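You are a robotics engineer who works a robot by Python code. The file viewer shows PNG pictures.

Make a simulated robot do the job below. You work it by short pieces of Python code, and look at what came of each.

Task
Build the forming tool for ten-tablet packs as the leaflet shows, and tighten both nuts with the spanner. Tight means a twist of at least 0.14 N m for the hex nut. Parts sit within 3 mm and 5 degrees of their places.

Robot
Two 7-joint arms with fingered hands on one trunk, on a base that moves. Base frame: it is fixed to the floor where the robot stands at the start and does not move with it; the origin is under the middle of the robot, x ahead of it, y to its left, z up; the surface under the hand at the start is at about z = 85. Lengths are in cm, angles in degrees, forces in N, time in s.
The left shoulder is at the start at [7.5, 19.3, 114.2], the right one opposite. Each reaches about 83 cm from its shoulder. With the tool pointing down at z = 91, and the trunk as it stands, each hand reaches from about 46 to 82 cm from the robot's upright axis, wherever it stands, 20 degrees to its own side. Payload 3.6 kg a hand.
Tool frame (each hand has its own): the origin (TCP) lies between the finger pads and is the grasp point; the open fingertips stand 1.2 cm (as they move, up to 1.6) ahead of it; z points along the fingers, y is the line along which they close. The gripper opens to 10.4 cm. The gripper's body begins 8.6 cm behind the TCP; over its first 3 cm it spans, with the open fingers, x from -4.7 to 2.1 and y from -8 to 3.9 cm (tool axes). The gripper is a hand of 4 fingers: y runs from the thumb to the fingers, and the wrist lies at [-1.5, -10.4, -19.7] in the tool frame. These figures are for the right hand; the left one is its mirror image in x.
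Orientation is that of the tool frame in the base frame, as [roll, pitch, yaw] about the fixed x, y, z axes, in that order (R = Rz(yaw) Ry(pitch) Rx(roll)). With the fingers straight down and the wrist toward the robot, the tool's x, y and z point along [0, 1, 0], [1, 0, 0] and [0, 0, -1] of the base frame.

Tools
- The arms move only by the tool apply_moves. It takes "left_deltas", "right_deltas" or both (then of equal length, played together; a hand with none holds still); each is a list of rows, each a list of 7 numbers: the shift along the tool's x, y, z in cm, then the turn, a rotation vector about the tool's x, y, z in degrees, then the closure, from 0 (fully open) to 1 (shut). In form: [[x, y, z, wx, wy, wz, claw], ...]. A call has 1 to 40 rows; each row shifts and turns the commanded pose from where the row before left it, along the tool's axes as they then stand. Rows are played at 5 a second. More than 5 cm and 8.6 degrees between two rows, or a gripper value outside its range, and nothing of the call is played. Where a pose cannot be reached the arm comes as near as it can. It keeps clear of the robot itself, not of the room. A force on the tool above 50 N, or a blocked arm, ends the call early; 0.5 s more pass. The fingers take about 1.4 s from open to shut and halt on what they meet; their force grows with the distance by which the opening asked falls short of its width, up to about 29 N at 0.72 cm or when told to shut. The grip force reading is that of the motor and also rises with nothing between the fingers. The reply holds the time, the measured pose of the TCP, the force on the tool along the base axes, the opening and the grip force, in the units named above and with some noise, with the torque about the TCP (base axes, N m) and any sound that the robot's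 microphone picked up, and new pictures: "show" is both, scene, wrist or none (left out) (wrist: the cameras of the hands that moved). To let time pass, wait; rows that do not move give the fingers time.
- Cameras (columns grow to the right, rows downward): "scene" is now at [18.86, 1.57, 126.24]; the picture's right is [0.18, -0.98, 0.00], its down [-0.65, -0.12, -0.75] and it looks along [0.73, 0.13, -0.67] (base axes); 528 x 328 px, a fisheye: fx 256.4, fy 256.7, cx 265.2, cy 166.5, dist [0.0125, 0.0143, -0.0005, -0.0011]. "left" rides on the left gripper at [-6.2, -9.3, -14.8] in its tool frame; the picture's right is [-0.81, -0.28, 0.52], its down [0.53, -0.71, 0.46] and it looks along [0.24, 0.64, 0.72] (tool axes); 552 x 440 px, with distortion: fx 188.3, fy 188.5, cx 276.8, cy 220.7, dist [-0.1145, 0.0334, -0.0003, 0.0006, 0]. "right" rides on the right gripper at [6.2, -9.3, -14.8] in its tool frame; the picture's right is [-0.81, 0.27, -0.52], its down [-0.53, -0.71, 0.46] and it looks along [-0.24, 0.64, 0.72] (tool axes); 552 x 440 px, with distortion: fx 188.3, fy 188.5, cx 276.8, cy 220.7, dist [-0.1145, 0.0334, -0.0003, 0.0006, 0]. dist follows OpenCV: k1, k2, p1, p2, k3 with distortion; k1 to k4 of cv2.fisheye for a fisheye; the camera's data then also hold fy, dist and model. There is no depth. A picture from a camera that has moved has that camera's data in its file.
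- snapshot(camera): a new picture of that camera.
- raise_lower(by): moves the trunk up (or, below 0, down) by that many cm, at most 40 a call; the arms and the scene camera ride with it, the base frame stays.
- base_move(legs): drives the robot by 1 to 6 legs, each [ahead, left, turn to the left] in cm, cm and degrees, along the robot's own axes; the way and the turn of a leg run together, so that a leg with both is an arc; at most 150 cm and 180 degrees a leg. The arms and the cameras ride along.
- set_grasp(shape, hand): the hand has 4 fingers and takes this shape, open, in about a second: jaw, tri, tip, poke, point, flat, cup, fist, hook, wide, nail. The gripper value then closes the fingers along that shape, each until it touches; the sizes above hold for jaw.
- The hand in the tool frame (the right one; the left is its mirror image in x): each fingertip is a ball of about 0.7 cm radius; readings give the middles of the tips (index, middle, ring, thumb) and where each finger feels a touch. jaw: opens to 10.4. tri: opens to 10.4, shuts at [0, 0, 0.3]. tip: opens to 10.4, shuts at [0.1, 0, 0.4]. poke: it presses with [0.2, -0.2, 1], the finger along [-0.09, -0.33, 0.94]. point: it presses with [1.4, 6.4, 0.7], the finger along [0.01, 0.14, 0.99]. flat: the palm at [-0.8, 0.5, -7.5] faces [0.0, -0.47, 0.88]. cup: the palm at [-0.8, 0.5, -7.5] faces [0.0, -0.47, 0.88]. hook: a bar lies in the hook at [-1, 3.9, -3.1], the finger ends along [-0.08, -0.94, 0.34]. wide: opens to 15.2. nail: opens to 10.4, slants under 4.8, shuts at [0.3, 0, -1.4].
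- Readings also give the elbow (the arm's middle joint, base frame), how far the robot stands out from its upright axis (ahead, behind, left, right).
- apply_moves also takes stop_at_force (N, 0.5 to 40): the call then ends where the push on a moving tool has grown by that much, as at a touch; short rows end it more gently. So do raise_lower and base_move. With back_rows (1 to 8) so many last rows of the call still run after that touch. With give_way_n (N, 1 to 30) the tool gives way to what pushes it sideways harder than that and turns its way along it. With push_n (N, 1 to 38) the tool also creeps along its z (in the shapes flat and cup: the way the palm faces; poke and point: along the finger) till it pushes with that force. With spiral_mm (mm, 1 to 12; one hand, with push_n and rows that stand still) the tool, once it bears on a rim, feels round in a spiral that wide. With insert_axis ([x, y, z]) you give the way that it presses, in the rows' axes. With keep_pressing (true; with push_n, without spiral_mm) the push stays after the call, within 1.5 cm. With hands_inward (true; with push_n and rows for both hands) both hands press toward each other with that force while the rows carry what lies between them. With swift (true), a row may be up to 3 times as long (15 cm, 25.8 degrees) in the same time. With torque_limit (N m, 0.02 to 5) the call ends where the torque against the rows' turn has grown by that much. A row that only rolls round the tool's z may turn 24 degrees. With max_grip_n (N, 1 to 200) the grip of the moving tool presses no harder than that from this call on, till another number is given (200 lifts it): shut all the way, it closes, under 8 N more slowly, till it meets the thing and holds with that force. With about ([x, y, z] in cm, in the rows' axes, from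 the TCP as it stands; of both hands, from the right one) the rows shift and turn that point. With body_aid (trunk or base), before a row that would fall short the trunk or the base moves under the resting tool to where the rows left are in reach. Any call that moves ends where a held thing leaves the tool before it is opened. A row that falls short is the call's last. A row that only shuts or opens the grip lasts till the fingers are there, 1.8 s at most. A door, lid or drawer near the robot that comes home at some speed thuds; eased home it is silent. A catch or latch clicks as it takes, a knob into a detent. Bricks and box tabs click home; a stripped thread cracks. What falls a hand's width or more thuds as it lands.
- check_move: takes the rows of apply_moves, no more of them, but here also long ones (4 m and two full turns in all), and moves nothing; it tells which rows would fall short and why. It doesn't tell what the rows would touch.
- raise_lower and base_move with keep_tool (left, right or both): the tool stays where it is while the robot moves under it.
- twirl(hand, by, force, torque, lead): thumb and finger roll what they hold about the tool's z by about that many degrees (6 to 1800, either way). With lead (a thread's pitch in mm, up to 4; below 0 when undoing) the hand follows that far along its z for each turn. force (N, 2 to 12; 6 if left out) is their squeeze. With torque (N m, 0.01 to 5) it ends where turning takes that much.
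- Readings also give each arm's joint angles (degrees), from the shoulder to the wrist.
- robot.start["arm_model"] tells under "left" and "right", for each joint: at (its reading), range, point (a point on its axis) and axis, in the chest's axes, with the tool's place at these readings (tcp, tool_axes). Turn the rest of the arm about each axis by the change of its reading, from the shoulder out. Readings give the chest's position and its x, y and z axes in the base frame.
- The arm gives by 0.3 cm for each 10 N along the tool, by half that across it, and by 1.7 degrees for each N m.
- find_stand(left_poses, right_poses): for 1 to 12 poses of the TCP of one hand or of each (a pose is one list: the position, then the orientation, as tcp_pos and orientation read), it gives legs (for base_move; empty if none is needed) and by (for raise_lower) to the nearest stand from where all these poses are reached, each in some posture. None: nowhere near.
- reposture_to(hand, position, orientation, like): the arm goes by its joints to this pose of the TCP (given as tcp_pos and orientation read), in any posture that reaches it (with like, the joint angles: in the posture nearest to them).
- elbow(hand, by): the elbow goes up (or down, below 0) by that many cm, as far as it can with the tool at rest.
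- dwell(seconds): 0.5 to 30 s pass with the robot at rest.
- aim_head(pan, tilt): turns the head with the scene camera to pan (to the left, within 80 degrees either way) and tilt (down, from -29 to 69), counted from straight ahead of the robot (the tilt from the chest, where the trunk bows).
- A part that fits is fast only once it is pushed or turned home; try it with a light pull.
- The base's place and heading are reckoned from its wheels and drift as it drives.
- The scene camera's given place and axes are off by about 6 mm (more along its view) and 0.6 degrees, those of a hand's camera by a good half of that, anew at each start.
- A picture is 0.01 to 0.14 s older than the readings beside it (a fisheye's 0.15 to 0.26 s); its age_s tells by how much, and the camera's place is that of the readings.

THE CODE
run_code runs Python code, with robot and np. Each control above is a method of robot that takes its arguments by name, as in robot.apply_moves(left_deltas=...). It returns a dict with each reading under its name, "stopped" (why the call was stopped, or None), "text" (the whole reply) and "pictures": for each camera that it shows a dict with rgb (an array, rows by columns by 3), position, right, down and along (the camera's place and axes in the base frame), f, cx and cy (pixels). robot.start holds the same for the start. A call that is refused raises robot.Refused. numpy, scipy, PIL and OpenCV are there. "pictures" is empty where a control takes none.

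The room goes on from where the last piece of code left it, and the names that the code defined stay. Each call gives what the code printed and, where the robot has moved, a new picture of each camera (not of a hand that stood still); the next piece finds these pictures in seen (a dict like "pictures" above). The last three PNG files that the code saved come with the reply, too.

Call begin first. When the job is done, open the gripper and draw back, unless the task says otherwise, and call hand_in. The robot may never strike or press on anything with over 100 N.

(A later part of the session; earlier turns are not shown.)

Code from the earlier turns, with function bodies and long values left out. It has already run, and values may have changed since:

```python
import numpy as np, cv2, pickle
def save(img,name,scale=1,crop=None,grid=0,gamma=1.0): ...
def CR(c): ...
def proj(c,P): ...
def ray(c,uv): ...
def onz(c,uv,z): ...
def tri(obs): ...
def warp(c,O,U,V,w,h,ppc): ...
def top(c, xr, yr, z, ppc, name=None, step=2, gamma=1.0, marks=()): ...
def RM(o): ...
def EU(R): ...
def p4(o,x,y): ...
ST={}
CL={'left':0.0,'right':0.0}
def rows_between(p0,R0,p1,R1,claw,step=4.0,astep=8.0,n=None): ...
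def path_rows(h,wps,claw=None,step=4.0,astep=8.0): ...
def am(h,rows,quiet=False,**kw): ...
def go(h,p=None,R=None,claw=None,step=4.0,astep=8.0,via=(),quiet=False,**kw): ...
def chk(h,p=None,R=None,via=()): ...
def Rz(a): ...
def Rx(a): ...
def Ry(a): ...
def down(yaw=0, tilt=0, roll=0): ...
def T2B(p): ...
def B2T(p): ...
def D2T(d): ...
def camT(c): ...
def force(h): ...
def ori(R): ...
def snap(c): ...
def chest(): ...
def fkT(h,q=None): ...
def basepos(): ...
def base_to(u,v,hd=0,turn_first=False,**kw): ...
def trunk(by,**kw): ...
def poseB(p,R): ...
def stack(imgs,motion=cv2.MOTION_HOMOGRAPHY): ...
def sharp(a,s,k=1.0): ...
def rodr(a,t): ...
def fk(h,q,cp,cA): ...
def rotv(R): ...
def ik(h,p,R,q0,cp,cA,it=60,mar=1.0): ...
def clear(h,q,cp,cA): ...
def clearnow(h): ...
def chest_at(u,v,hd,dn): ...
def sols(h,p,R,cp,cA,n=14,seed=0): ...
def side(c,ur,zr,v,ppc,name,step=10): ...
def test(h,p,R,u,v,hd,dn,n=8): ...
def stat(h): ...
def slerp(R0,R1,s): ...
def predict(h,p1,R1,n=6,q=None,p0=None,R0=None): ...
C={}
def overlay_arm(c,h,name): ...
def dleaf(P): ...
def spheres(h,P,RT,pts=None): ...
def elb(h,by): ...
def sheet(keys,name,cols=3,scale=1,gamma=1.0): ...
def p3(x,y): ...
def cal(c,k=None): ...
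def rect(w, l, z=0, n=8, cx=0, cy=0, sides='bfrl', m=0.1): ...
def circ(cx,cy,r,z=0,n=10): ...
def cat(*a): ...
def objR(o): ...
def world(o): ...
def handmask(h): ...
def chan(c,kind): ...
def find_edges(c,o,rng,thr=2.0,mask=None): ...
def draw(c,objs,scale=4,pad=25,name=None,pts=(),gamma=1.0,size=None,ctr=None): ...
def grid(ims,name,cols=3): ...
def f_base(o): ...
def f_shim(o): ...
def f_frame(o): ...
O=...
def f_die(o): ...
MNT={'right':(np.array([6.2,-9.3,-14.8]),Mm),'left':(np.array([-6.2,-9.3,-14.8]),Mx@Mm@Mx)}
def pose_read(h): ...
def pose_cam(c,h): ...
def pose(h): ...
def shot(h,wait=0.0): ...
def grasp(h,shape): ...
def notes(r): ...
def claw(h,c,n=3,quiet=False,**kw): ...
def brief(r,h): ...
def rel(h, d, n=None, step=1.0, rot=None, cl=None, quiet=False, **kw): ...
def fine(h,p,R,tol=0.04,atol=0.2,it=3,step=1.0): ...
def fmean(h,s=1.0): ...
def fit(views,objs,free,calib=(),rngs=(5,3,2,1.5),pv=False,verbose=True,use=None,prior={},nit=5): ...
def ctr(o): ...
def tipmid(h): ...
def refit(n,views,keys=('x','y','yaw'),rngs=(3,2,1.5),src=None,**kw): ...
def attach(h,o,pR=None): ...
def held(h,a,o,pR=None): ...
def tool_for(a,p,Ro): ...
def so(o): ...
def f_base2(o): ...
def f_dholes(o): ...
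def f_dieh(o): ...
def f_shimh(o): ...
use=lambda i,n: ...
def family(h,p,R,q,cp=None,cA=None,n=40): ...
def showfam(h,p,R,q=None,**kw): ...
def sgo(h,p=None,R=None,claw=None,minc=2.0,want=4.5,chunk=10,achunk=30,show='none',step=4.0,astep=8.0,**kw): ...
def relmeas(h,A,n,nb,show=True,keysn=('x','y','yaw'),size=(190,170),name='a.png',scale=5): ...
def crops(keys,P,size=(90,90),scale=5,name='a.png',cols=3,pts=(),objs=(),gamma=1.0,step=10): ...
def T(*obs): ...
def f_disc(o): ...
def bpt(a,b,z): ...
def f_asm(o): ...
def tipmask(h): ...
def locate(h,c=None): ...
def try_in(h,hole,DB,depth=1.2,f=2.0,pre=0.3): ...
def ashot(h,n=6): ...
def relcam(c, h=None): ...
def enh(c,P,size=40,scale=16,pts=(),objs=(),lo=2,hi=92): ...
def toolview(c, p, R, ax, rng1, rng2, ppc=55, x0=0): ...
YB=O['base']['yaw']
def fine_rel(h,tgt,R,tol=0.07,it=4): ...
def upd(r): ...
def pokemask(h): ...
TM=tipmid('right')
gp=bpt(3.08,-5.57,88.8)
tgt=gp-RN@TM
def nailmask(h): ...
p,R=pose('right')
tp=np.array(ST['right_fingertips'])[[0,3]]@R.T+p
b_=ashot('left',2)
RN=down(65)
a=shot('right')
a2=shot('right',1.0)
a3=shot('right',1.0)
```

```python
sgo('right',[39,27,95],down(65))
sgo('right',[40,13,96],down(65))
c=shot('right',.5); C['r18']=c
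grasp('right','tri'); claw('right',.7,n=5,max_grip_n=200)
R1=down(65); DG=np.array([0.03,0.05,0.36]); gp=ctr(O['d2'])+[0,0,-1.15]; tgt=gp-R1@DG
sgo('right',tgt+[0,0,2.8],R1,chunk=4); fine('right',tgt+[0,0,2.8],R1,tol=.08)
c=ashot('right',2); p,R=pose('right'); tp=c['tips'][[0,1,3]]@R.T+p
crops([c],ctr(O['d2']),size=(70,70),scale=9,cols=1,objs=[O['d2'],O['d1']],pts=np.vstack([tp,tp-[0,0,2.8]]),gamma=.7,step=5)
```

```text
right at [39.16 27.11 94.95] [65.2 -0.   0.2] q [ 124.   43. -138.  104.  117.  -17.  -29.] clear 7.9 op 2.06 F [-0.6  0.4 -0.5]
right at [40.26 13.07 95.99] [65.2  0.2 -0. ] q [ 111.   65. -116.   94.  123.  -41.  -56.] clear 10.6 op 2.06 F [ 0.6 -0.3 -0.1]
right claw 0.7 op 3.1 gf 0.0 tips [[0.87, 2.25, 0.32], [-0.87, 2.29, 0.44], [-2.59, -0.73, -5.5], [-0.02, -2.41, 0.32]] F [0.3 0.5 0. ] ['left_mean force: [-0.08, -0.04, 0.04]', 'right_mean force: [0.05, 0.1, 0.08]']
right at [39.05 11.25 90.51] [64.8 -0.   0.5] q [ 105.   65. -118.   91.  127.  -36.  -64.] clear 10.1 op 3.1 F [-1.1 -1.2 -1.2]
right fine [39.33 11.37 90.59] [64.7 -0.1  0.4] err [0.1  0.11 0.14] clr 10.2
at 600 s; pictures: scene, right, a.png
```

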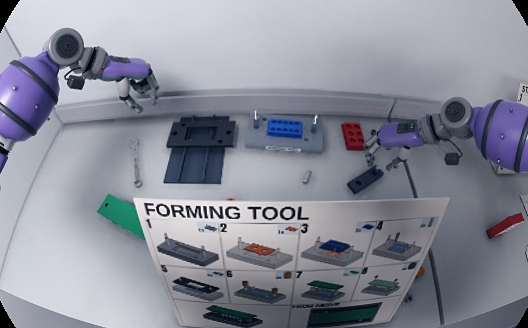

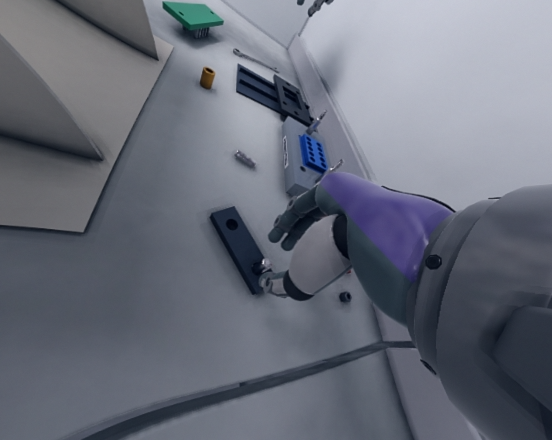

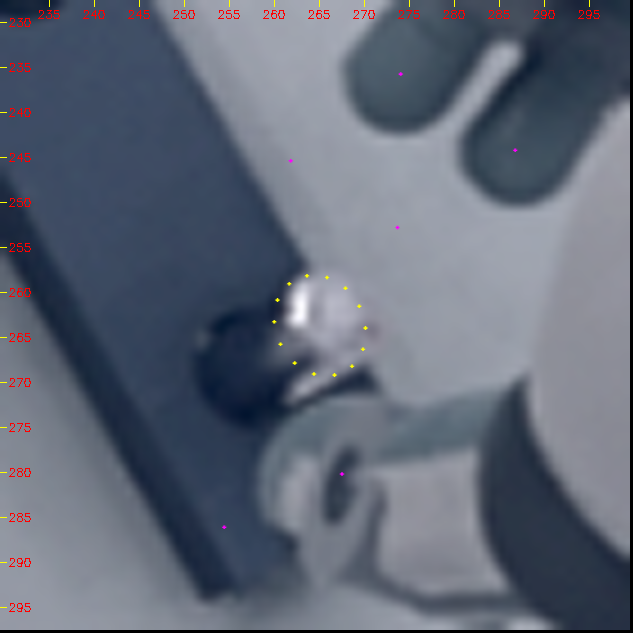

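```python
r=rel('right',[-0.03,0,-2.95],step=0.3,stop_at_force=2.5)
r=claw('right',1.0,n=6,max_grip_n=20)
a=ashot('right',2); pg,Rg=pose('right'); print(pg)
r=rel('right',[0,0,3.5],step=0.4)
c=ashot('right',2); print(ST['right_fingertips'])
crops([a],pg,size=(70,70),scale=8,cols=1,name='a.png',step=5); crops([c],pose('right')[0],size=(70,70),scale=8,cols=1,name='b.png',step=5)
```

```text
t 602.5 right p [39.23 11.26 87.49] ytr [64.8 -0.1  0.4] F [-1.4  0.2  0.5] T [0.02 0.01 0.03] op 3.1 gf 0.0 clr 10.1  []
right claw 1.0 op 0.17 gf 17.6 tips [[1.08, 1.02, 0.56], [-0.98, 0.15, 0.11], [-2.52, -0.5, -6.5], [-0.13, -0.55, 0.08]] F [-1.3 -1.3  1.9] ['left_mean force: [0.0, -0.07, 0.08]', 'right_mean force: [-0.08, -0.11, 0.26]', 'right_touch: [[0.57, 0.8, 0.52], [-0.51, 0.33, 0.06], -, [-0.14, -0.1, 0.21]]']
[39.45 11.15 87.37]
t 607.8 right p [39.44 11.24 90.97] ytr [64.8 -0.2  0.3] F [ 0.3  0.4 -0.1] T [-0.01  0.02 -0.02] op 0.01 gf 19.6 clr 10.4  ['right_touch: [[0.52, 0.88, 0.42], [-0.63, 0.35, 0.21], -, [-0.21, -0.02, 0.12]]']
[[0.87, 1.01, 0.47], [-0.96, 0.07, 0.07], [-2.57, -0.44, -6.6], [-0.16, -0.35, 0.12]]
at 608 s; pictures: scene, right, a.png, b.png
```

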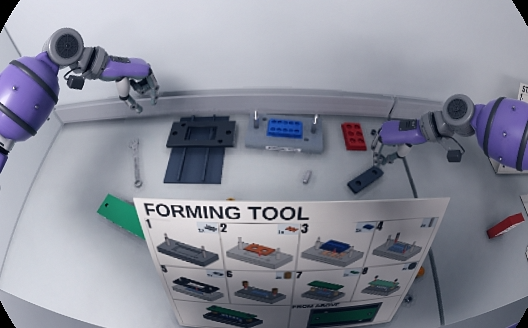

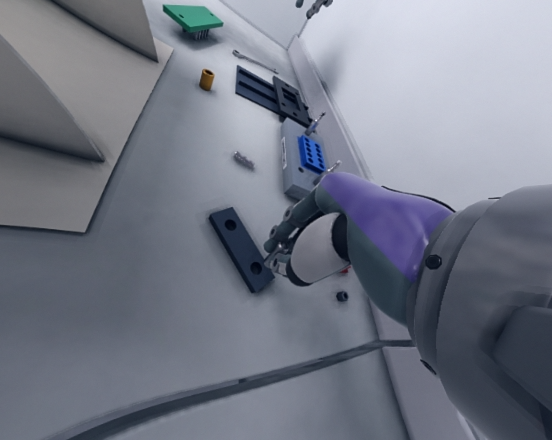

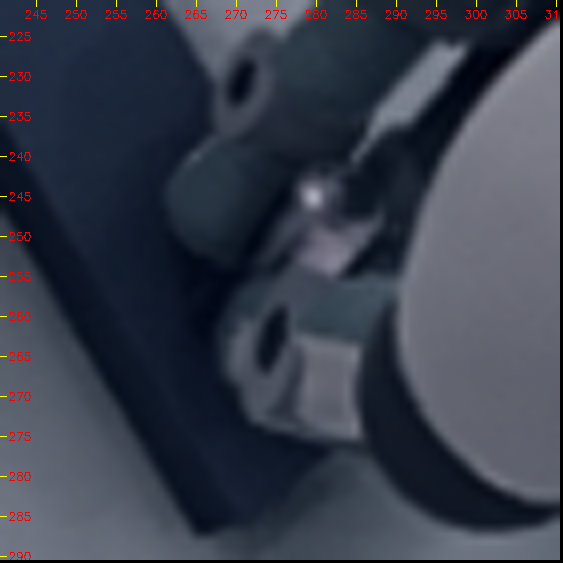

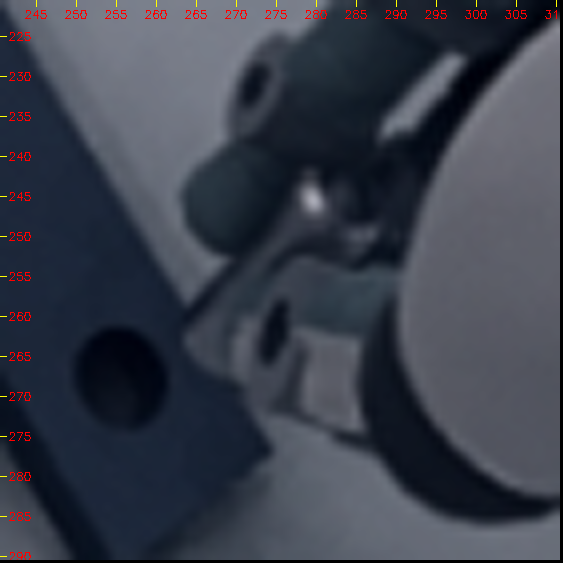

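```python
r=rel('right',[0.0,0.0,-3.4],step=0.15,stop_at_force=2.5)
c=ashot('right',2); crops([c],pose('right')[0],size=(70,70),scale=8,cols=1,name='a.png',step=5,gamma=.7)
```

```text
t 612.3 right p [39.32 11.21 88.4 ] ytr [64.8  0.   0.4] F [ 0.5 -0.5 -0.2] T [ 0.03 -0.03 -0.01] op 0.02 gf 19.9 clr 10.2 STOP: stopped in row 20 (right hand): the force on the tool changed by as much as was asked; the commanded pose now lies on the row's line, as far along as the tool got ['right_touch: [[0.32, 1.16, -1.03], -, -, -]', "stopped in row 20 (right hand): the force on the tool changed by as much as was asked; the commanded pose now lies on the row's line, as far along as the tool got"]
at 612 s; pictures: scene, right, a.png
```

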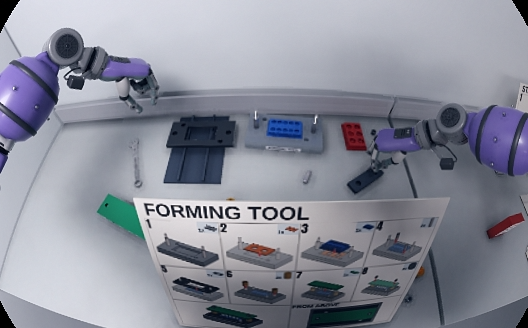

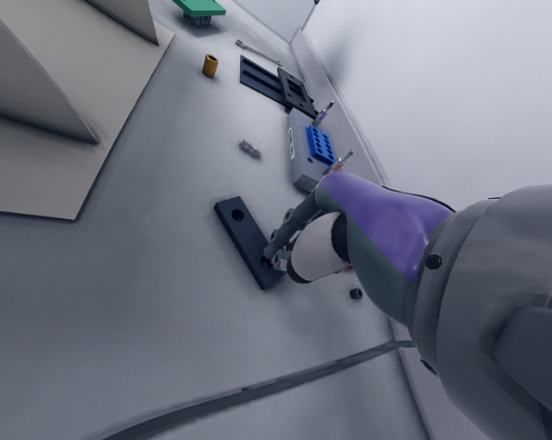

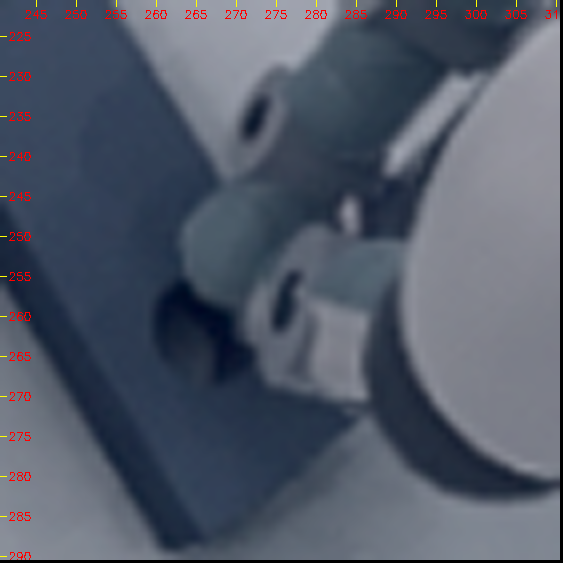

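```python
r=upd(robot.dwell(seconds=.5)); print(ST['right_fingertips'],ST.get('right_touch'))
sgo('left',[46,48,103],down(-45))
sgo('left',[46,32,99],down(-50,10))
b_=ashot('left',4); sc=ashot('scene',3); pr=pose('right')[0]
crops([b_,sc],pr,size=(70,70),scale=10,cols=2,step=5,gamma=.7)
```

```text
[[0.65, 0.4, 0.28], [-1.22, 0.09, 0.09], [-2.57, -0.44, -6.6], [-0.2, 0.01, -0.01]] [[0.32, 1.09, -1.01], None, None, None]
left at [ 45.99  48.04 103.32] [-45.    0.2   0. ] q [ 81.  40. -59.  98.  68. -68.   5.] clear 11.0 op 1.98 F [-0.2  0.6 -0.4]
left at [46.   32.12 98.62] [-49.5   9.8  -0.2] q [ 89.  25. -84.  93.  56. -45.  24.] clear 6.4 op 1.98 F [-0.6 -0.1 -0.6]
at 618 s; pictures: scene, left, a.png
```

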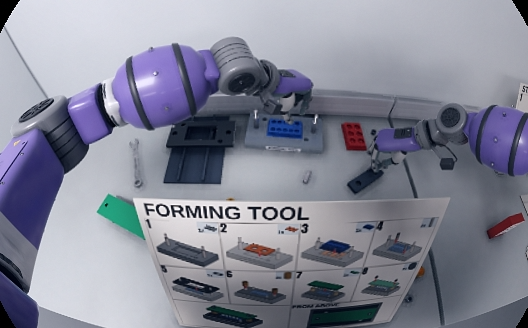

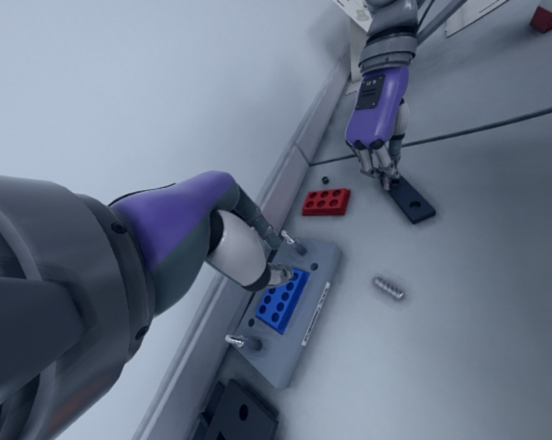

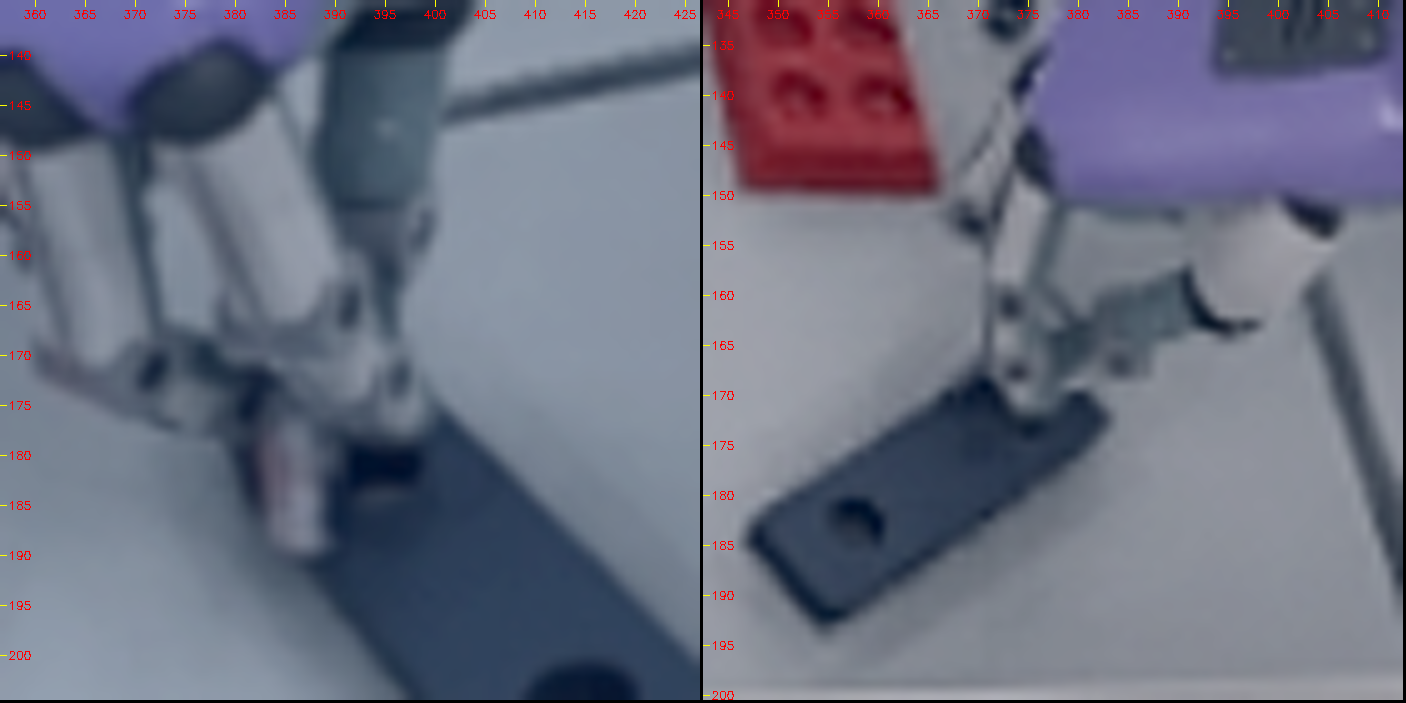

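```python
cb=cal(b_); p,R=pose('right')
rc=[cal(C[k]) for k in('r7','r15','r16')]
print('rest corners'); 
for obs in [[('r7',(123,252)),('r15',(139.2,235.6)),('r16',(188,215.5))],[('r7',(151,245)),('r15',(164.5,225.5)),('r16',(204.5,209.5))],[('r7',(178.3,323)),('r15',(207.2,293.5)),('r16',(246,258))],[('r7',(149.5,338)),('r15',(183.6,311))]]: T(*obs)
for z in(86.2,86.4,86.7): 
    f=onz(cb,(386,187),z); print(z,f,(f-p)@R)
pts=[p+R@np.array(t) for t in ST['right_fingertips']]+[p+R@np.array([0.32,1.09,-1.01])]
sgo('left',[50,26,99],down(-65,10))
b2=ashot('left',4)
crops([b_,b2],p,size=(60,60),scale=12,cols=2,step=5,gamma=.7,pts=pts)
```

```text
rest corners
[33.72 17.54 86.27] [0.4, 0.5, 0.2]
[36.39 19.04 86.47] [0.4, 0.5, 0.3]
[41.61 10.35 86.36] [0.3, 0.3, 0.3]
[39.02  8.68 85.24] [0.2, 0.2]
86.2 [40.58 12.59 86.2 ] [-0.54  1.81  2.21]
86.4 [40.52 12.79 86.4 ] [-0.4   1.96  2.01]
86.7 [40.44 13.08 86.7 ] [-0.2   2.19  1.71]
left at [50.03 26.21 99.23] [-64.7   9.6  -0.2] q [101.   9. -98.  64. 102. -33. -18.] clear 6.4 op 1.98 F [ 0.3  0.1 -0.9]
at 620 s; pictures: scene, left, a.png
```

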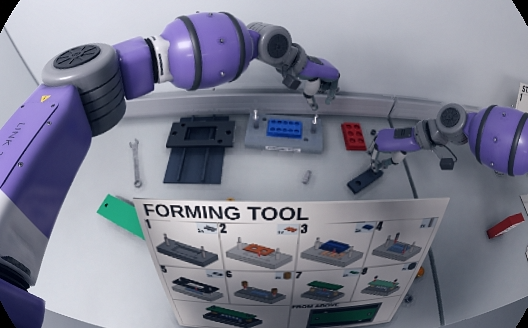

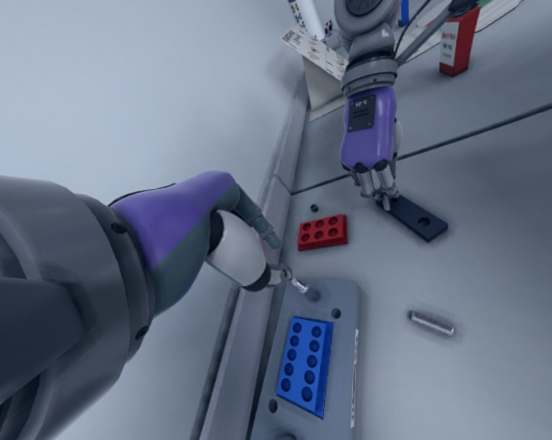

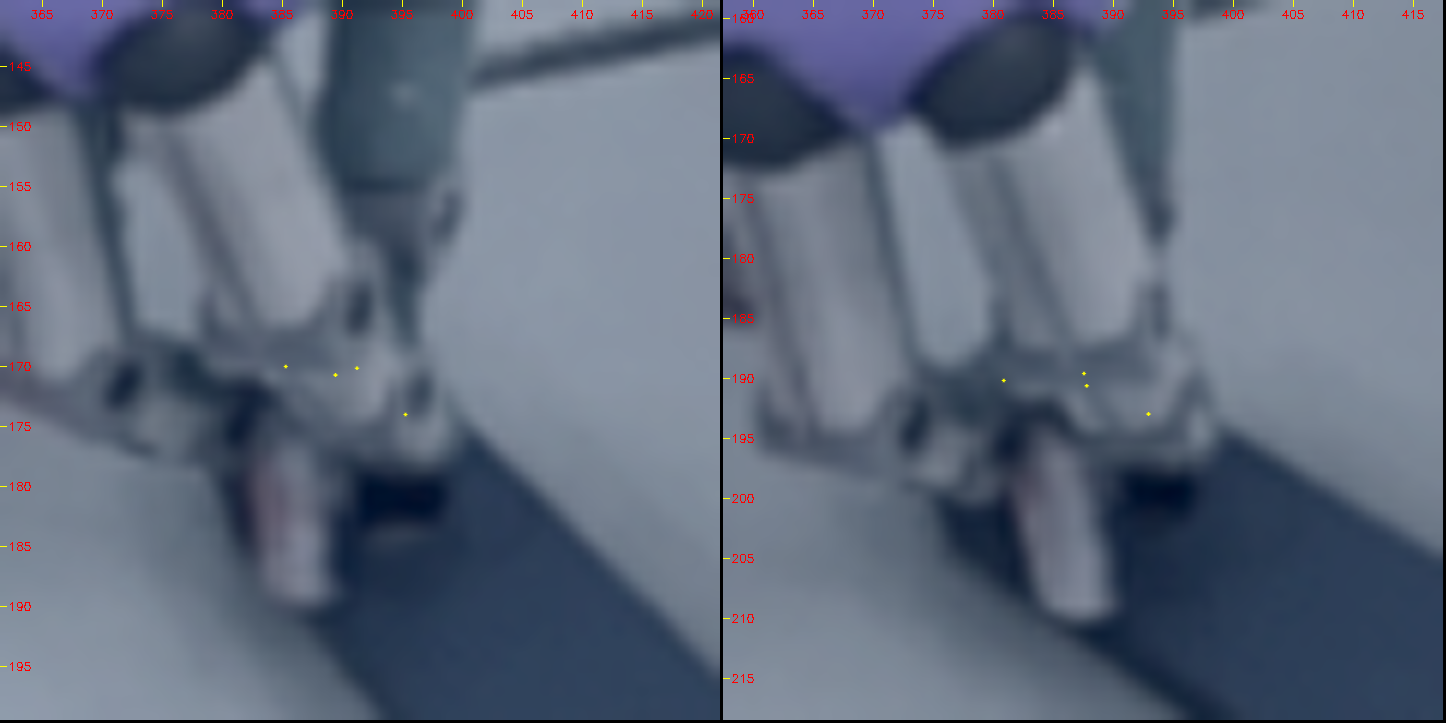

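```python
p,R=pose('right'); ims=[]
for i in range(3):
    r=rel('right',-R[:,1]*0.9+[0,0,-0.25],step=0.08,stop_at_force=3,quiet=True); ims.append(ashot('left',2)); print(ST.get('right_touch'))
crops(ims,p,size=(80,80),scale=7,cols=3,gamma=.7)
```

```text
[[0.37, 1.22, -0.86], [-0.75, 1.47, -0.71], None, None]
[[0.32, 1.32, -0.86], [-0.78, 1.51, -0.69], None, None]
[[0.31, 1.22, -0.93], [-0.78, 1.45, -0.69], None, None]
at 629 s; pictures: scene, right, a.png
```

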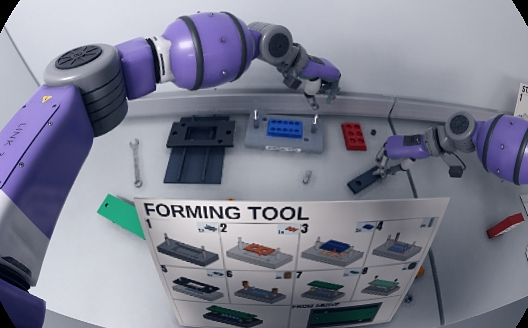

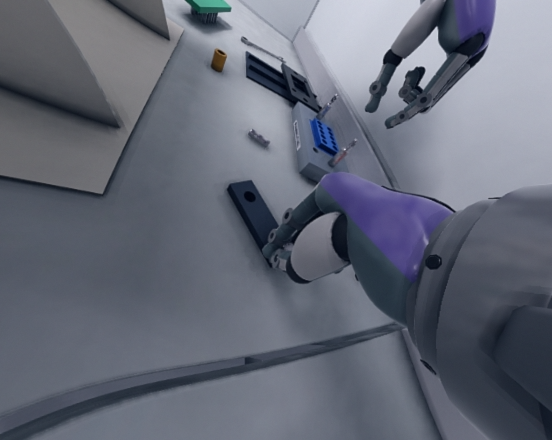

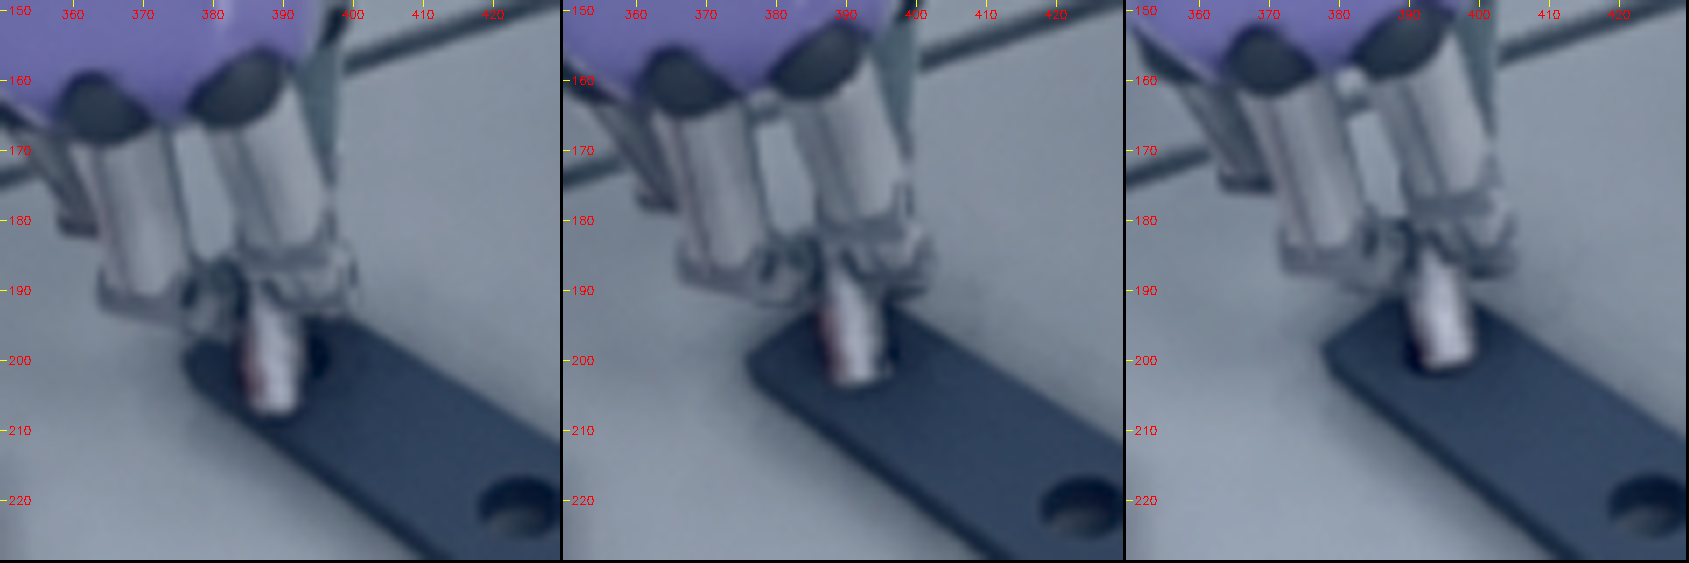

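```python
r=rel('right',[0,0,3],step=0.5,quiet=True)
sgo('left',[48,34,100],down(-55,10))
sgo('right',[41,11,94],down(65),step=1.5)
v1=ashot('left',3); P1=pose('right')
sgo('right',[42,12,95],down(0),step=1.5,astep=5)
v2=ashot('left',3); P2=pose('right'); print(ST.get('right_touch'))
print((v1['position']-P1[0])@P1[1],(v2['position']-P2[0])@P2[1])
grid([toolview(v1,*P1,'x',(-4,4),(-4,4),ppc=80,x0=2),toolview(v2,*P2,'y',(-3,5),(-4,4),ppc=80,x0=-0.2)],'a.png',2)
```

```text
left at [ 47.82  34.04 100.01] [-55.6  10.4  -0.3] q [ 109.   25. -109.   87.   83.  -25.   12.] clear 11.5 op 1.98 F [-0.5 -0.2 -0.5]
right at [40.75 10.91 93.87] [65.2 -0.  -0.1] q [ 107.   65. -114.   89.  126.  -42.  -62.] clear 11.9 op 0.0 F [ 0.4 -0.3 -0.1]
right at [41.96 12.22 95.07] [ 0.  -0.2 -0. ] q [ 109.   66. -114.  114.   44.  -50.   70.] clear 7.1 op 0.0 F [1.2 0.1 0.2]
[[0.62, 0.69, -0.33], [-0.58, 0.87, -0.17], None, None]
[ 16.5   24.56 -18.98] [ 27.91  -5.98 -17.75]
at 637 s; pictures: scene, right, left, a.png
```

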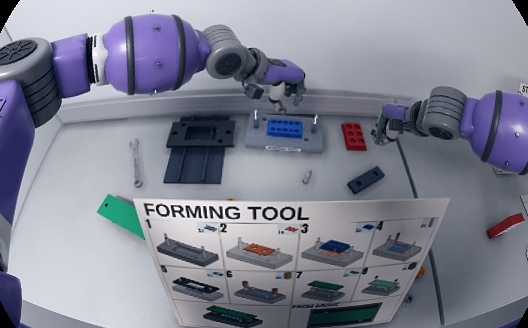

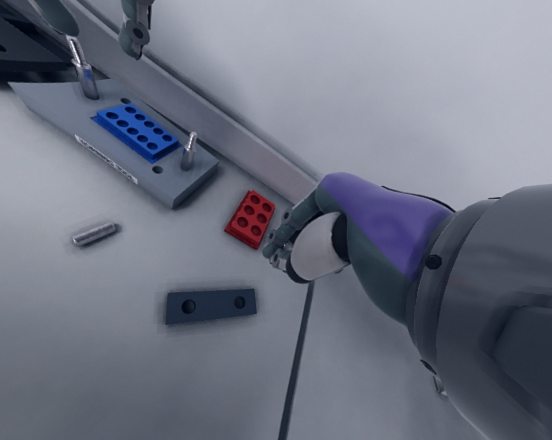

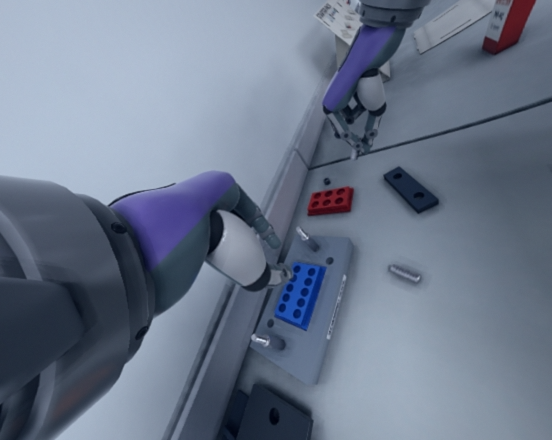

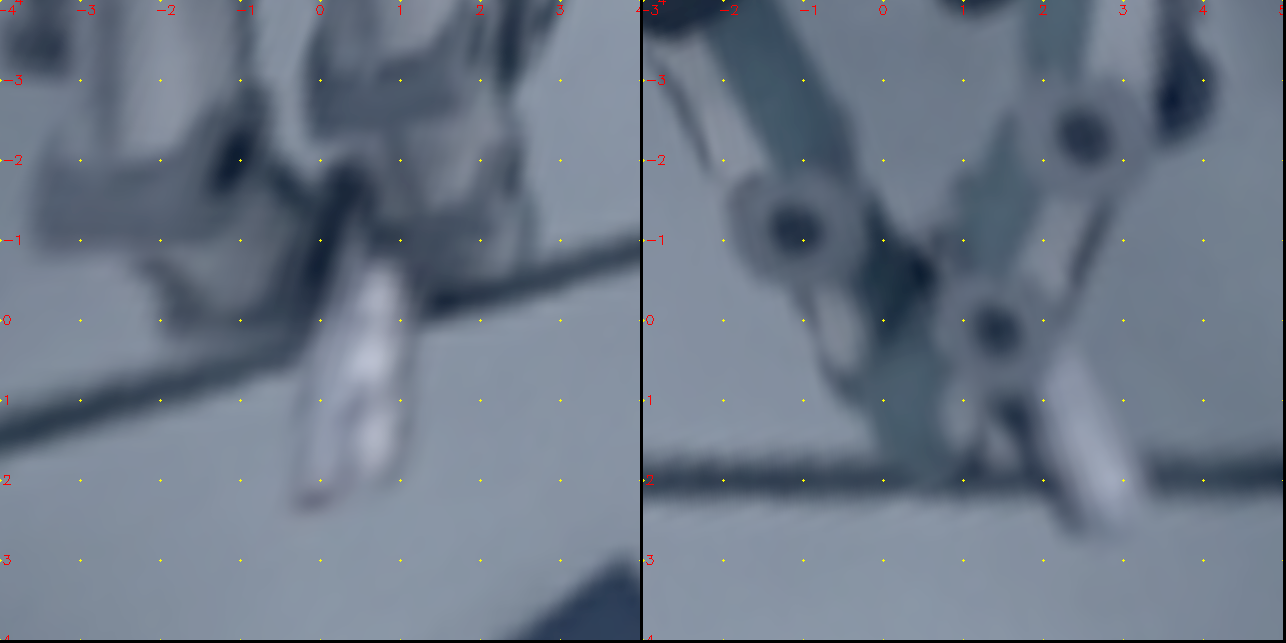

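```python
import inspect,types
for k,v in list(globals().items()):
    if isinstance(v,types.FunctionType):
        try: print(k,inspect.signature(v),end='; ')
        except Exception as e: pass
print(); print({k:{a:(round(b,2) if isinstance(b,float) else b) for a,b in o.items() if not callable(b) and not isinstance(b,np.ndarray)} for k,o in O.items()})
```

```text
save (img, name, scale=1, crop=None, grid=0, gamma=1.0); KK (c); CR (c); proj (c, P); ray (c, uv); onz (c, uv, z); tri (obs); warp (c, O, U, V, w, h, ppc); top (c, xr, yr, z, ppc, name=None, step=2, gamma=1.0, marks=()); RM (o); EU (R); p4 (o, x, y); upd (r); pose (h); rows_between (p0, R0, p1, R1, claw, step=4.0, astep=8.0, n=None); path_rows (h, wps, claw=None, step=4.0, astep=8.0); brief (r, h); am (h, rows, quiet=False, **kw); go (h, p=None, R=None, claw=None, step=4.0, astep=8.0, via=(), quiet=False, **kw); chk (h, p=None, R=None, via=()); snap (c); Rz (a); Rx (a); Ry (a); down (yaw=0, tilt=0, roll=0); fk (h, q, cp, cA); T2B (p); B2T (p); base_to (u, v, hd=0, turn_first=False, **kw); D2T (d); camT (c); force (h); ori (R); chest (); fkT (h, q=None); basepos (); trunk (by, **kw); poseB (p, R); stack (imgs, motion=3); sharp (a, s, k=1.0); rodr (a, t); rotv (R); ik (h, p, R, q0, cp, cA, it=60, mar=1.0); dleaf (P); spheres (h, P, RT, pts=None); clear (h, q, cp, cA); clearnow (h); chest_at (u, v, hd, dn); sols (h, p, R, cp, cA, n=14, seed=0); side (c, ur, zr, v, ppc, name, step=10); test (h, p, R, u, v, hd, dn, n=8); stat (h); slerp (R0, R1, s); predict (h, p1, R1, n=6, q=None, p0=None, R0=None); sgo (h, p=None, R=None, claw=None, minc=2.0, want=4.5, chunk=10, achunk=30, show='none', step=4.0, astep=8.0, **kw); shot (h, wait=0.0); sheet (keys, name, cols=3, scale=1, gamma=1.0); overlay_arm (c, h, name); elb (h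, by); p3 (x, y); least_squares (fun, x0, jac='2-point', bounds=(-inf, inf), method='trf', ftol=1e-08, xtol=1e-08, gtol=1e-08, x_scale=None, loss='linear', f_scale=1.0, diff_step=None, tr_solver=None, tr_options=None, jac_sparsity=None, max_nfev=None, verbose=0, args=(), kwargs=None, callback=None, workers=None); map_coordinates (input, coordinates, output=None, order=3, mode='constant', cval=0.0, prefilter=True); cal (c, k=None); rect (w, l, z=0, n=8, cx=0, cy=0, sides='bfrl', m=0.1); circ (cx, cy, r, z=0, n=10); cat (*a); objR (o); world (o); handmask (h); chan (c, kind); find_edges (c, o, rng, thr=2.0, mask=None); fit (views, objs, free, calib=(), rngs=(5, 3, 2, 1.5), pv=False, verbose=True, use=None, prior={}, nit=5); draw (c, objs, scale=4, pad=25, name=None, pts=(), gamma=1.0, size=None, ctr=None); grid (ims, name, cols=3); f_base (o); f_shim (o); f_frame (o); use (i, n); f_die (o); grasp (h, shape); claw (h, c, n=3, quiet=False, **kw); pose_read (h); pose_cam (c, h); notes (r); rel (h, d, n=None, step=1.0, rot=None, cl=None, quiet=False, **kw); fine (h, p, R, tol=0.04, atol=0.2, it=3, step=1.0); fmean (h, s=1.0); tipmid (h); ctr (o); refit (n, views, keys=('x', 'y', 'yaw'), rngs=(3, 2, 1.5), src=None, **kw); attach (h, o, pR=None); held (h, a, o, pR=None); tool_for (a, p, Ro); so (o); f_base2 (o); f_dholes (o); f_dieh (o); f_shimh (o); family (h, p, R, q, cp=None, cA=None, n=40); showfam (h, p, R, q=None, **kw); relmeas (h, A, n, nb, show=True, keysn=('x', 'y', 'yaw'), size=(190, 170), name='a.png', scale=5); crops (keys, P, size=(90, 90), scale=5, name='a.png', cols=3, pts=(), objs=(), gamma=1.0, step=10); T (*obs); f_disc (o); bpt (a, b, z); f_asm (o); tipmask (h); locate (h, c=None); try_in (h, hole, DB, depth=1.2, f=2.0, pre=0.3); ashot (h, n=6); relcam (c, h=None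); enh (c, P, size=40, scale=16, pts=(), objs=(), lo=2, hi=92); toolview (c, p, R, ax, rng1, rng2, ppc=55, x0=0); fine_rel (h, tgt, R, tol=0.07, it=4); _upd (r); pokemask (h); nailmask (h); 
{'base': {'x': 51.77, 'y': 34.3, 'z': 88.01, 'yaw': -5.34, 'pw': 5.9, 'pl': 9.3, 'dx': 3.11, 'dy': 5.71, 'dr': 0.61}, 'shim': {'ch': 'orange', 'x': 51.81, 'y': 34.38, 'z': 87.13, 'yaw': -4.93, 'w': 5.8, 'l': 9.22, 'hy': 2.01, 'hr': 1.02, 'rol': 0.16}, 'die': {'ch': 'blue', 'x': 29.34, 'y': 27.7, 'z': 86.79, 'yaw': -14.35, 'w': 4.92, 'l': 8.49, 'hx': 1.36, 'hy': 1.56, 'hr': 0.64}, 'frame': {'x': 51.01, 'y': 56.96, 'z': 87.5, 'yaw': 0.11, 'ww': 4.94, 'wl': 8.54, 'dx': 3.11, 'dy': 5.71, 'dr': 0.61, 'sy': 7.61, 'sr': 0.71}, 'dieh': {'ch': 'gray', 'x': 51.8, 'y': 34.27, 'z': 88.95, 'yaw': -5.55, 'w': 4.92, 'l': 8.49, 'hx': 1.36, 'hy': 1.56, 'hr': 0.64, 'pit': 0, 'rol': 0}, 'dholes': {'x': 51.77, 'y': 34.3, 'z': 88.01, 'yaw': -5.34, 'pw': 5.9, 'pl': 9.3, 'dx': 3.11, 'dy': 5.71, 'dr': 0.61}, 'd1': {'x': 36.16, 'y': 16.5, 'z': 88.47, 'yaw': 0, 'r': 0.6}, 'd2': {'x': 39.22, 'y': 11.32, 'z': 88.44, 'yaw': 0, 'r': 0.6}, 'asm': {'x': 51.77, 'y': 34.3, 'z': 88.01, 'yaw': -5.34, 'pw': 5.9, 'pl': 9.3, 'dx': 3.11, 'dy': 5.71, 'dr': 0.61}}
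at 637 s; pictures: none, as the robot has not moved
```

```python
cr=shot('right',0.5); cl=shot('left'); cs=shot('scene')
save(cr,'a.png',2); save(cl,'b.png',2); save(cs,'c.png',2)
print(pose('right')[0],ori(pose('right')[1]),ST['right_fingertips'],ST['right_opening'],ST['right_grip_force'])
stat('right'); stat('left')
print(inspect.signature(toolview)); print(P1,P2)
print(v1['cam'],v1['position'],v2['cam'],v2['position'])
```

```text
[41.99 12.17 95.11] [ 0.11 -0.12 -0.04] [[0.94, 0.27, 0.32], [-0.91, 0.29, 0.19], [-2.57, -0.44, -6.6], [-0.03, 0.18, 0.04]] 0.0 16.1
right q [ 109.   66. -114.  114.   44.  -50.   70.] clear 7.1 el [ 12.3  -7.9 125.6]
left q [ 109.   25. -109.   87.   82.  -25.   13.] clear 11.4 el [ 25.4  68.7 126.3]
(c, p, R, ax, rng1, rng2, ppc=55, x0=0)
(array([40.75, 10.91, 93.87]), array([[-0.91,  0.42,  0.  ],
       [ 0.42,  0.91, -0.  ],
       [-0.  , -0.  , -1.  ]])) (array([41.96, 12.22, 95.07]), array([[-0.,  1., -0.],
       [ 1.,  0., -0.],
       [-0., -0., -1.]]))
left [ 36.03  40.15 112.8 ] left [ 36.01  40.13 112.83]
at 637 s; pictures: scene, a.png, b.png, c.png
```

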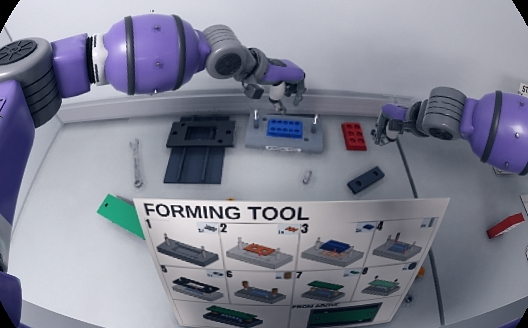

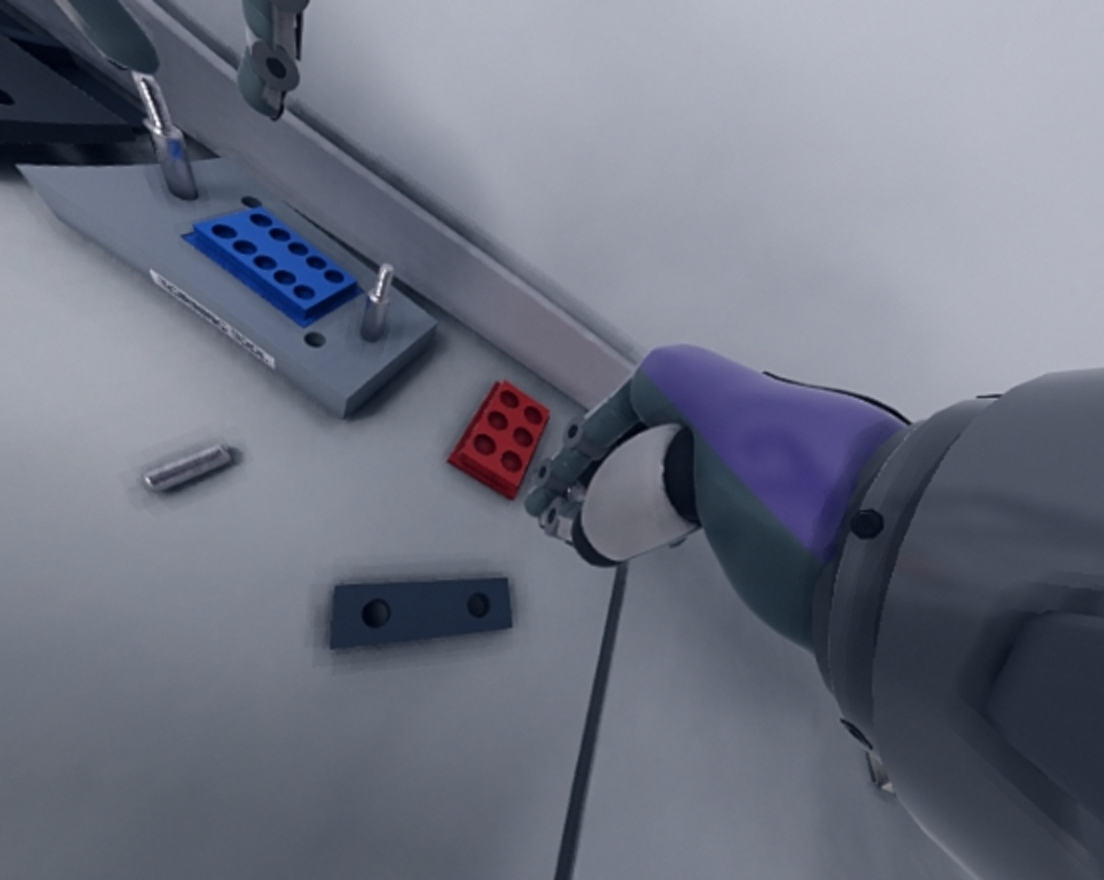

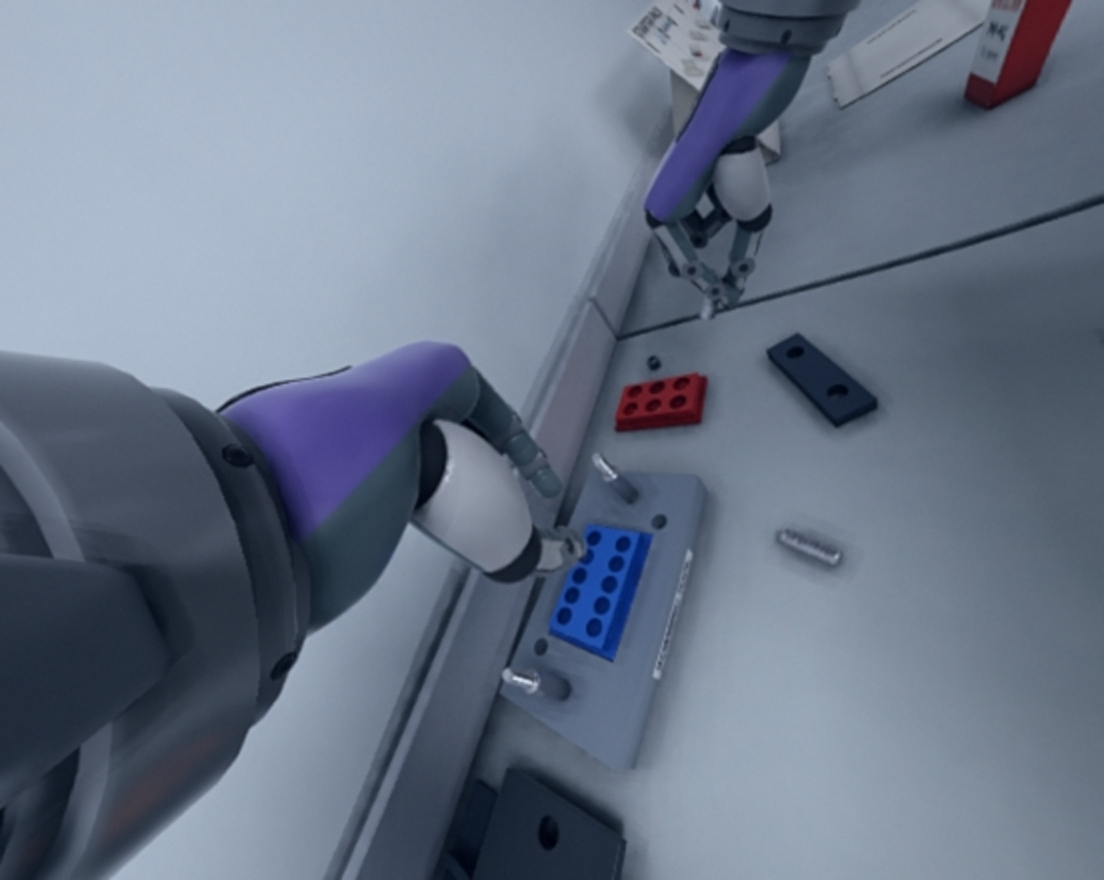

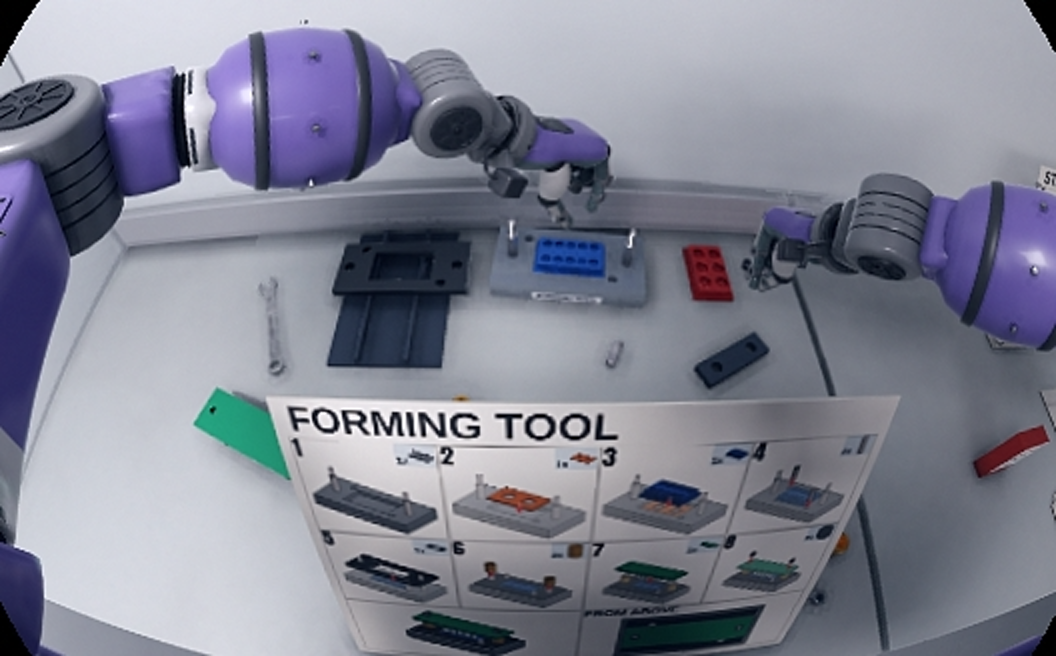

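```python
src='''
def armS(h):
    P,RT,pts,axs=fkT(h); return np.vstack([spheres(h,P,RT,pts),np.r_[P,2.0]])
STUD=np.array([[52.57,41.91,93.8],[51.10,26.76,93.8]])
ZMIN=89.5
def envclear(S):
    d=np.minimum(S[:,2]-S[:,3]-ZMIN,np.where(S[:,2]-S[:,3]<92.5,60.9,62.8)-S[:,0]-S[:,3])
    for s in STUD:
        q=np.c_[np.tile(s[:2],(len(S),1)),np.minimum(S[:,2],s[2])]; d=np.minimum(d,np.linalg.norm(S[:,:3]-q,axis=1)-S[:,3]-1.0)
    return float(d.min())
def pairclear(A,B): return float((np.linalg.norm(A[:,None,:3]-B[None,:,:3],axis=2)-A[:,None,3]-B[None,:,3]).min())
def handS(h,p,R): return np.vstack([spheres(h,p,R),np.r_[p,2.0]])
def viewsearch(h,P,other=None,az=None,n=3000,yaw=(-120,40),tilt=(-20,55),roll=(-50,50),wel=0.12,waz=0.05,seed=0,keep=5,mo=2.5,dmin=9):
    rs=np.random.RandomState(seed); t,M=MNT[h]; P=np.asarray(P,float); cand=[]
    if other is None: other=armS('left' if h=='right' else 'right')
    for i in range(n):
        o=[rs.uniform(*yaw),rs.uniform(*tilt),rs.uniform(*roll)]; R=down(*o)
        a=rs.uniform(0.15,0.95)*(1 if h=='left' else -1); b=rs.uniform(-0.7,0.7)
        if np.hypot(a,b)>1.0: continue
        d=R@M@np.array([a,b,1]); d/=np.linalg.norm(d); L=rs.uniform(dmin,26); cp=P-L*d; p=cp-R@t
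        S=handS(h,p,R)
        if envclear(S)<0.5 or pairclear(S,other)<mo or (dleaf(S[:,:3])-S[:,3]).min()<3: continue
        el=np.degrees(np.arcsin(-d[2])); A=np.degrees(np.arctan2(d[1],d[0]))
        sc=L+wel*abs(el)+(waz*abs((A-az+180)%360-180) if az is not None else 0)
        cand.append((sc,p,o,L,el,A))
    cand.sort(key=lambda x:x[0]); out=[]; cp,cA=chest(); q0=np.array(ST[h+'_joint angles'])
    for sc,p,o,L,el,A in cand[:150]:
        q,e=ik(h,p,down(*o),q0,cp,cA,mar=4)
        if e>0.1: continue
        PP,RT,pts,axs=fk(h,q,cp,cA); S=spheres(h,PP,RT,pts); c=clear(h,q,cp,cA)
        if c<3.5 or envclear(S)<0.5 or pairclear(S,other)<mo: continue
        out.append((p,o)); print('sc %.1f p'%sc,p.round(1),'o',np.round(o),'L %.1f el %.0f az %.0f clr %.1f pair %.1f'%(L,el,A,c,pairclear(S,other)),q.round())
        if len(out)>=keep: break
    return out
'''
open('lib11.py','w').write(src); exec(src)
import time; t0=time.time()
vs=viewsearch('left',[43.5,12.2,93.5],n=8000); print(time.time()-t0)
# reach of the right hand with negative tilt over the rest holes
cp,cA=chest(); q0=np.array(ST['right_joint angles'])
for yw in (0,30,60,90):
    for tl in (-30,-45):
        q,e=ik('right',np.array([38.5,11.3,89.5]),down(yw,tl),q0,cp,cA); print(yw,tl,q.round(),round(e,2),round(clear('right',q,cp,cA),1))
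```

```text
sc 19.2 p [55.3 18.9 94.7] o [-65.  11.  31.] L 14.9 el 36 az -68 clr 4.3 pair 3.3 [ 100.  -12. -116.   50.   40.  -24.   35.]
sc 20.1 p [51.5 22.3 95.5] o [-53.  19.  33.] L 16.9 el 27 az -50 clr 6.7 pair 3.6 [ 109.   -8. -128.   75.   16.  -46.   81.]
sc 20.1 p [55.5 20.2 96.3] o [-63.   5.  38.] L 15.2 el 41 az -65 clr 6.6 pair 3.4 [ 105.  -15. -123.   52.   45.  -32.   35.]
sc 20.1 p [49.9 21.  94.1] o [-28.  28.   6.] L 16.2 el 33 az -41 clr 4.0 pair 3.6 [  99.   -3. -117.   76.    8.  -52.  101.]
sc 20.2 p [49.6 23.3 93.4] o [-22.  20.   9.] L 15.8 el 37 az -41 clr 6.2 pair 2.7 [ 112.  -13. -134.   75.   32.  -51.  110.]
3.811227560043335
0 -30 [ 111.   52. -123.   92.   86.  -55.   42.] 0.0 9.7
0 -45 [ 108.   42. -123.   73.  105.  -66.   27.] 0.0 10.3
30 -30 [ 113.   50. -126.   90.   93.  -51.   10.] 0.0 9.9
30 -45 [ 111.   38. -127.   76.  103.  -65.    3.] 0.0 10.1
60 -30 [ 117.   46. -133.   90.  101.  -48.  -23.] 0.01 10.1
60 -45 [ 113.   37. -130.   82.   98.  -62.  -17.] 0.01 9.9
90 -30 [ 118.   45. -134.   91.  105.  -49.  -53.] 0.0 9.9
90 -45 [ 116.   38. -133.   92.   91.  -58.  -37.] 0.0 8.9
at 637 s; pictures: none, as the robot has not moved
```

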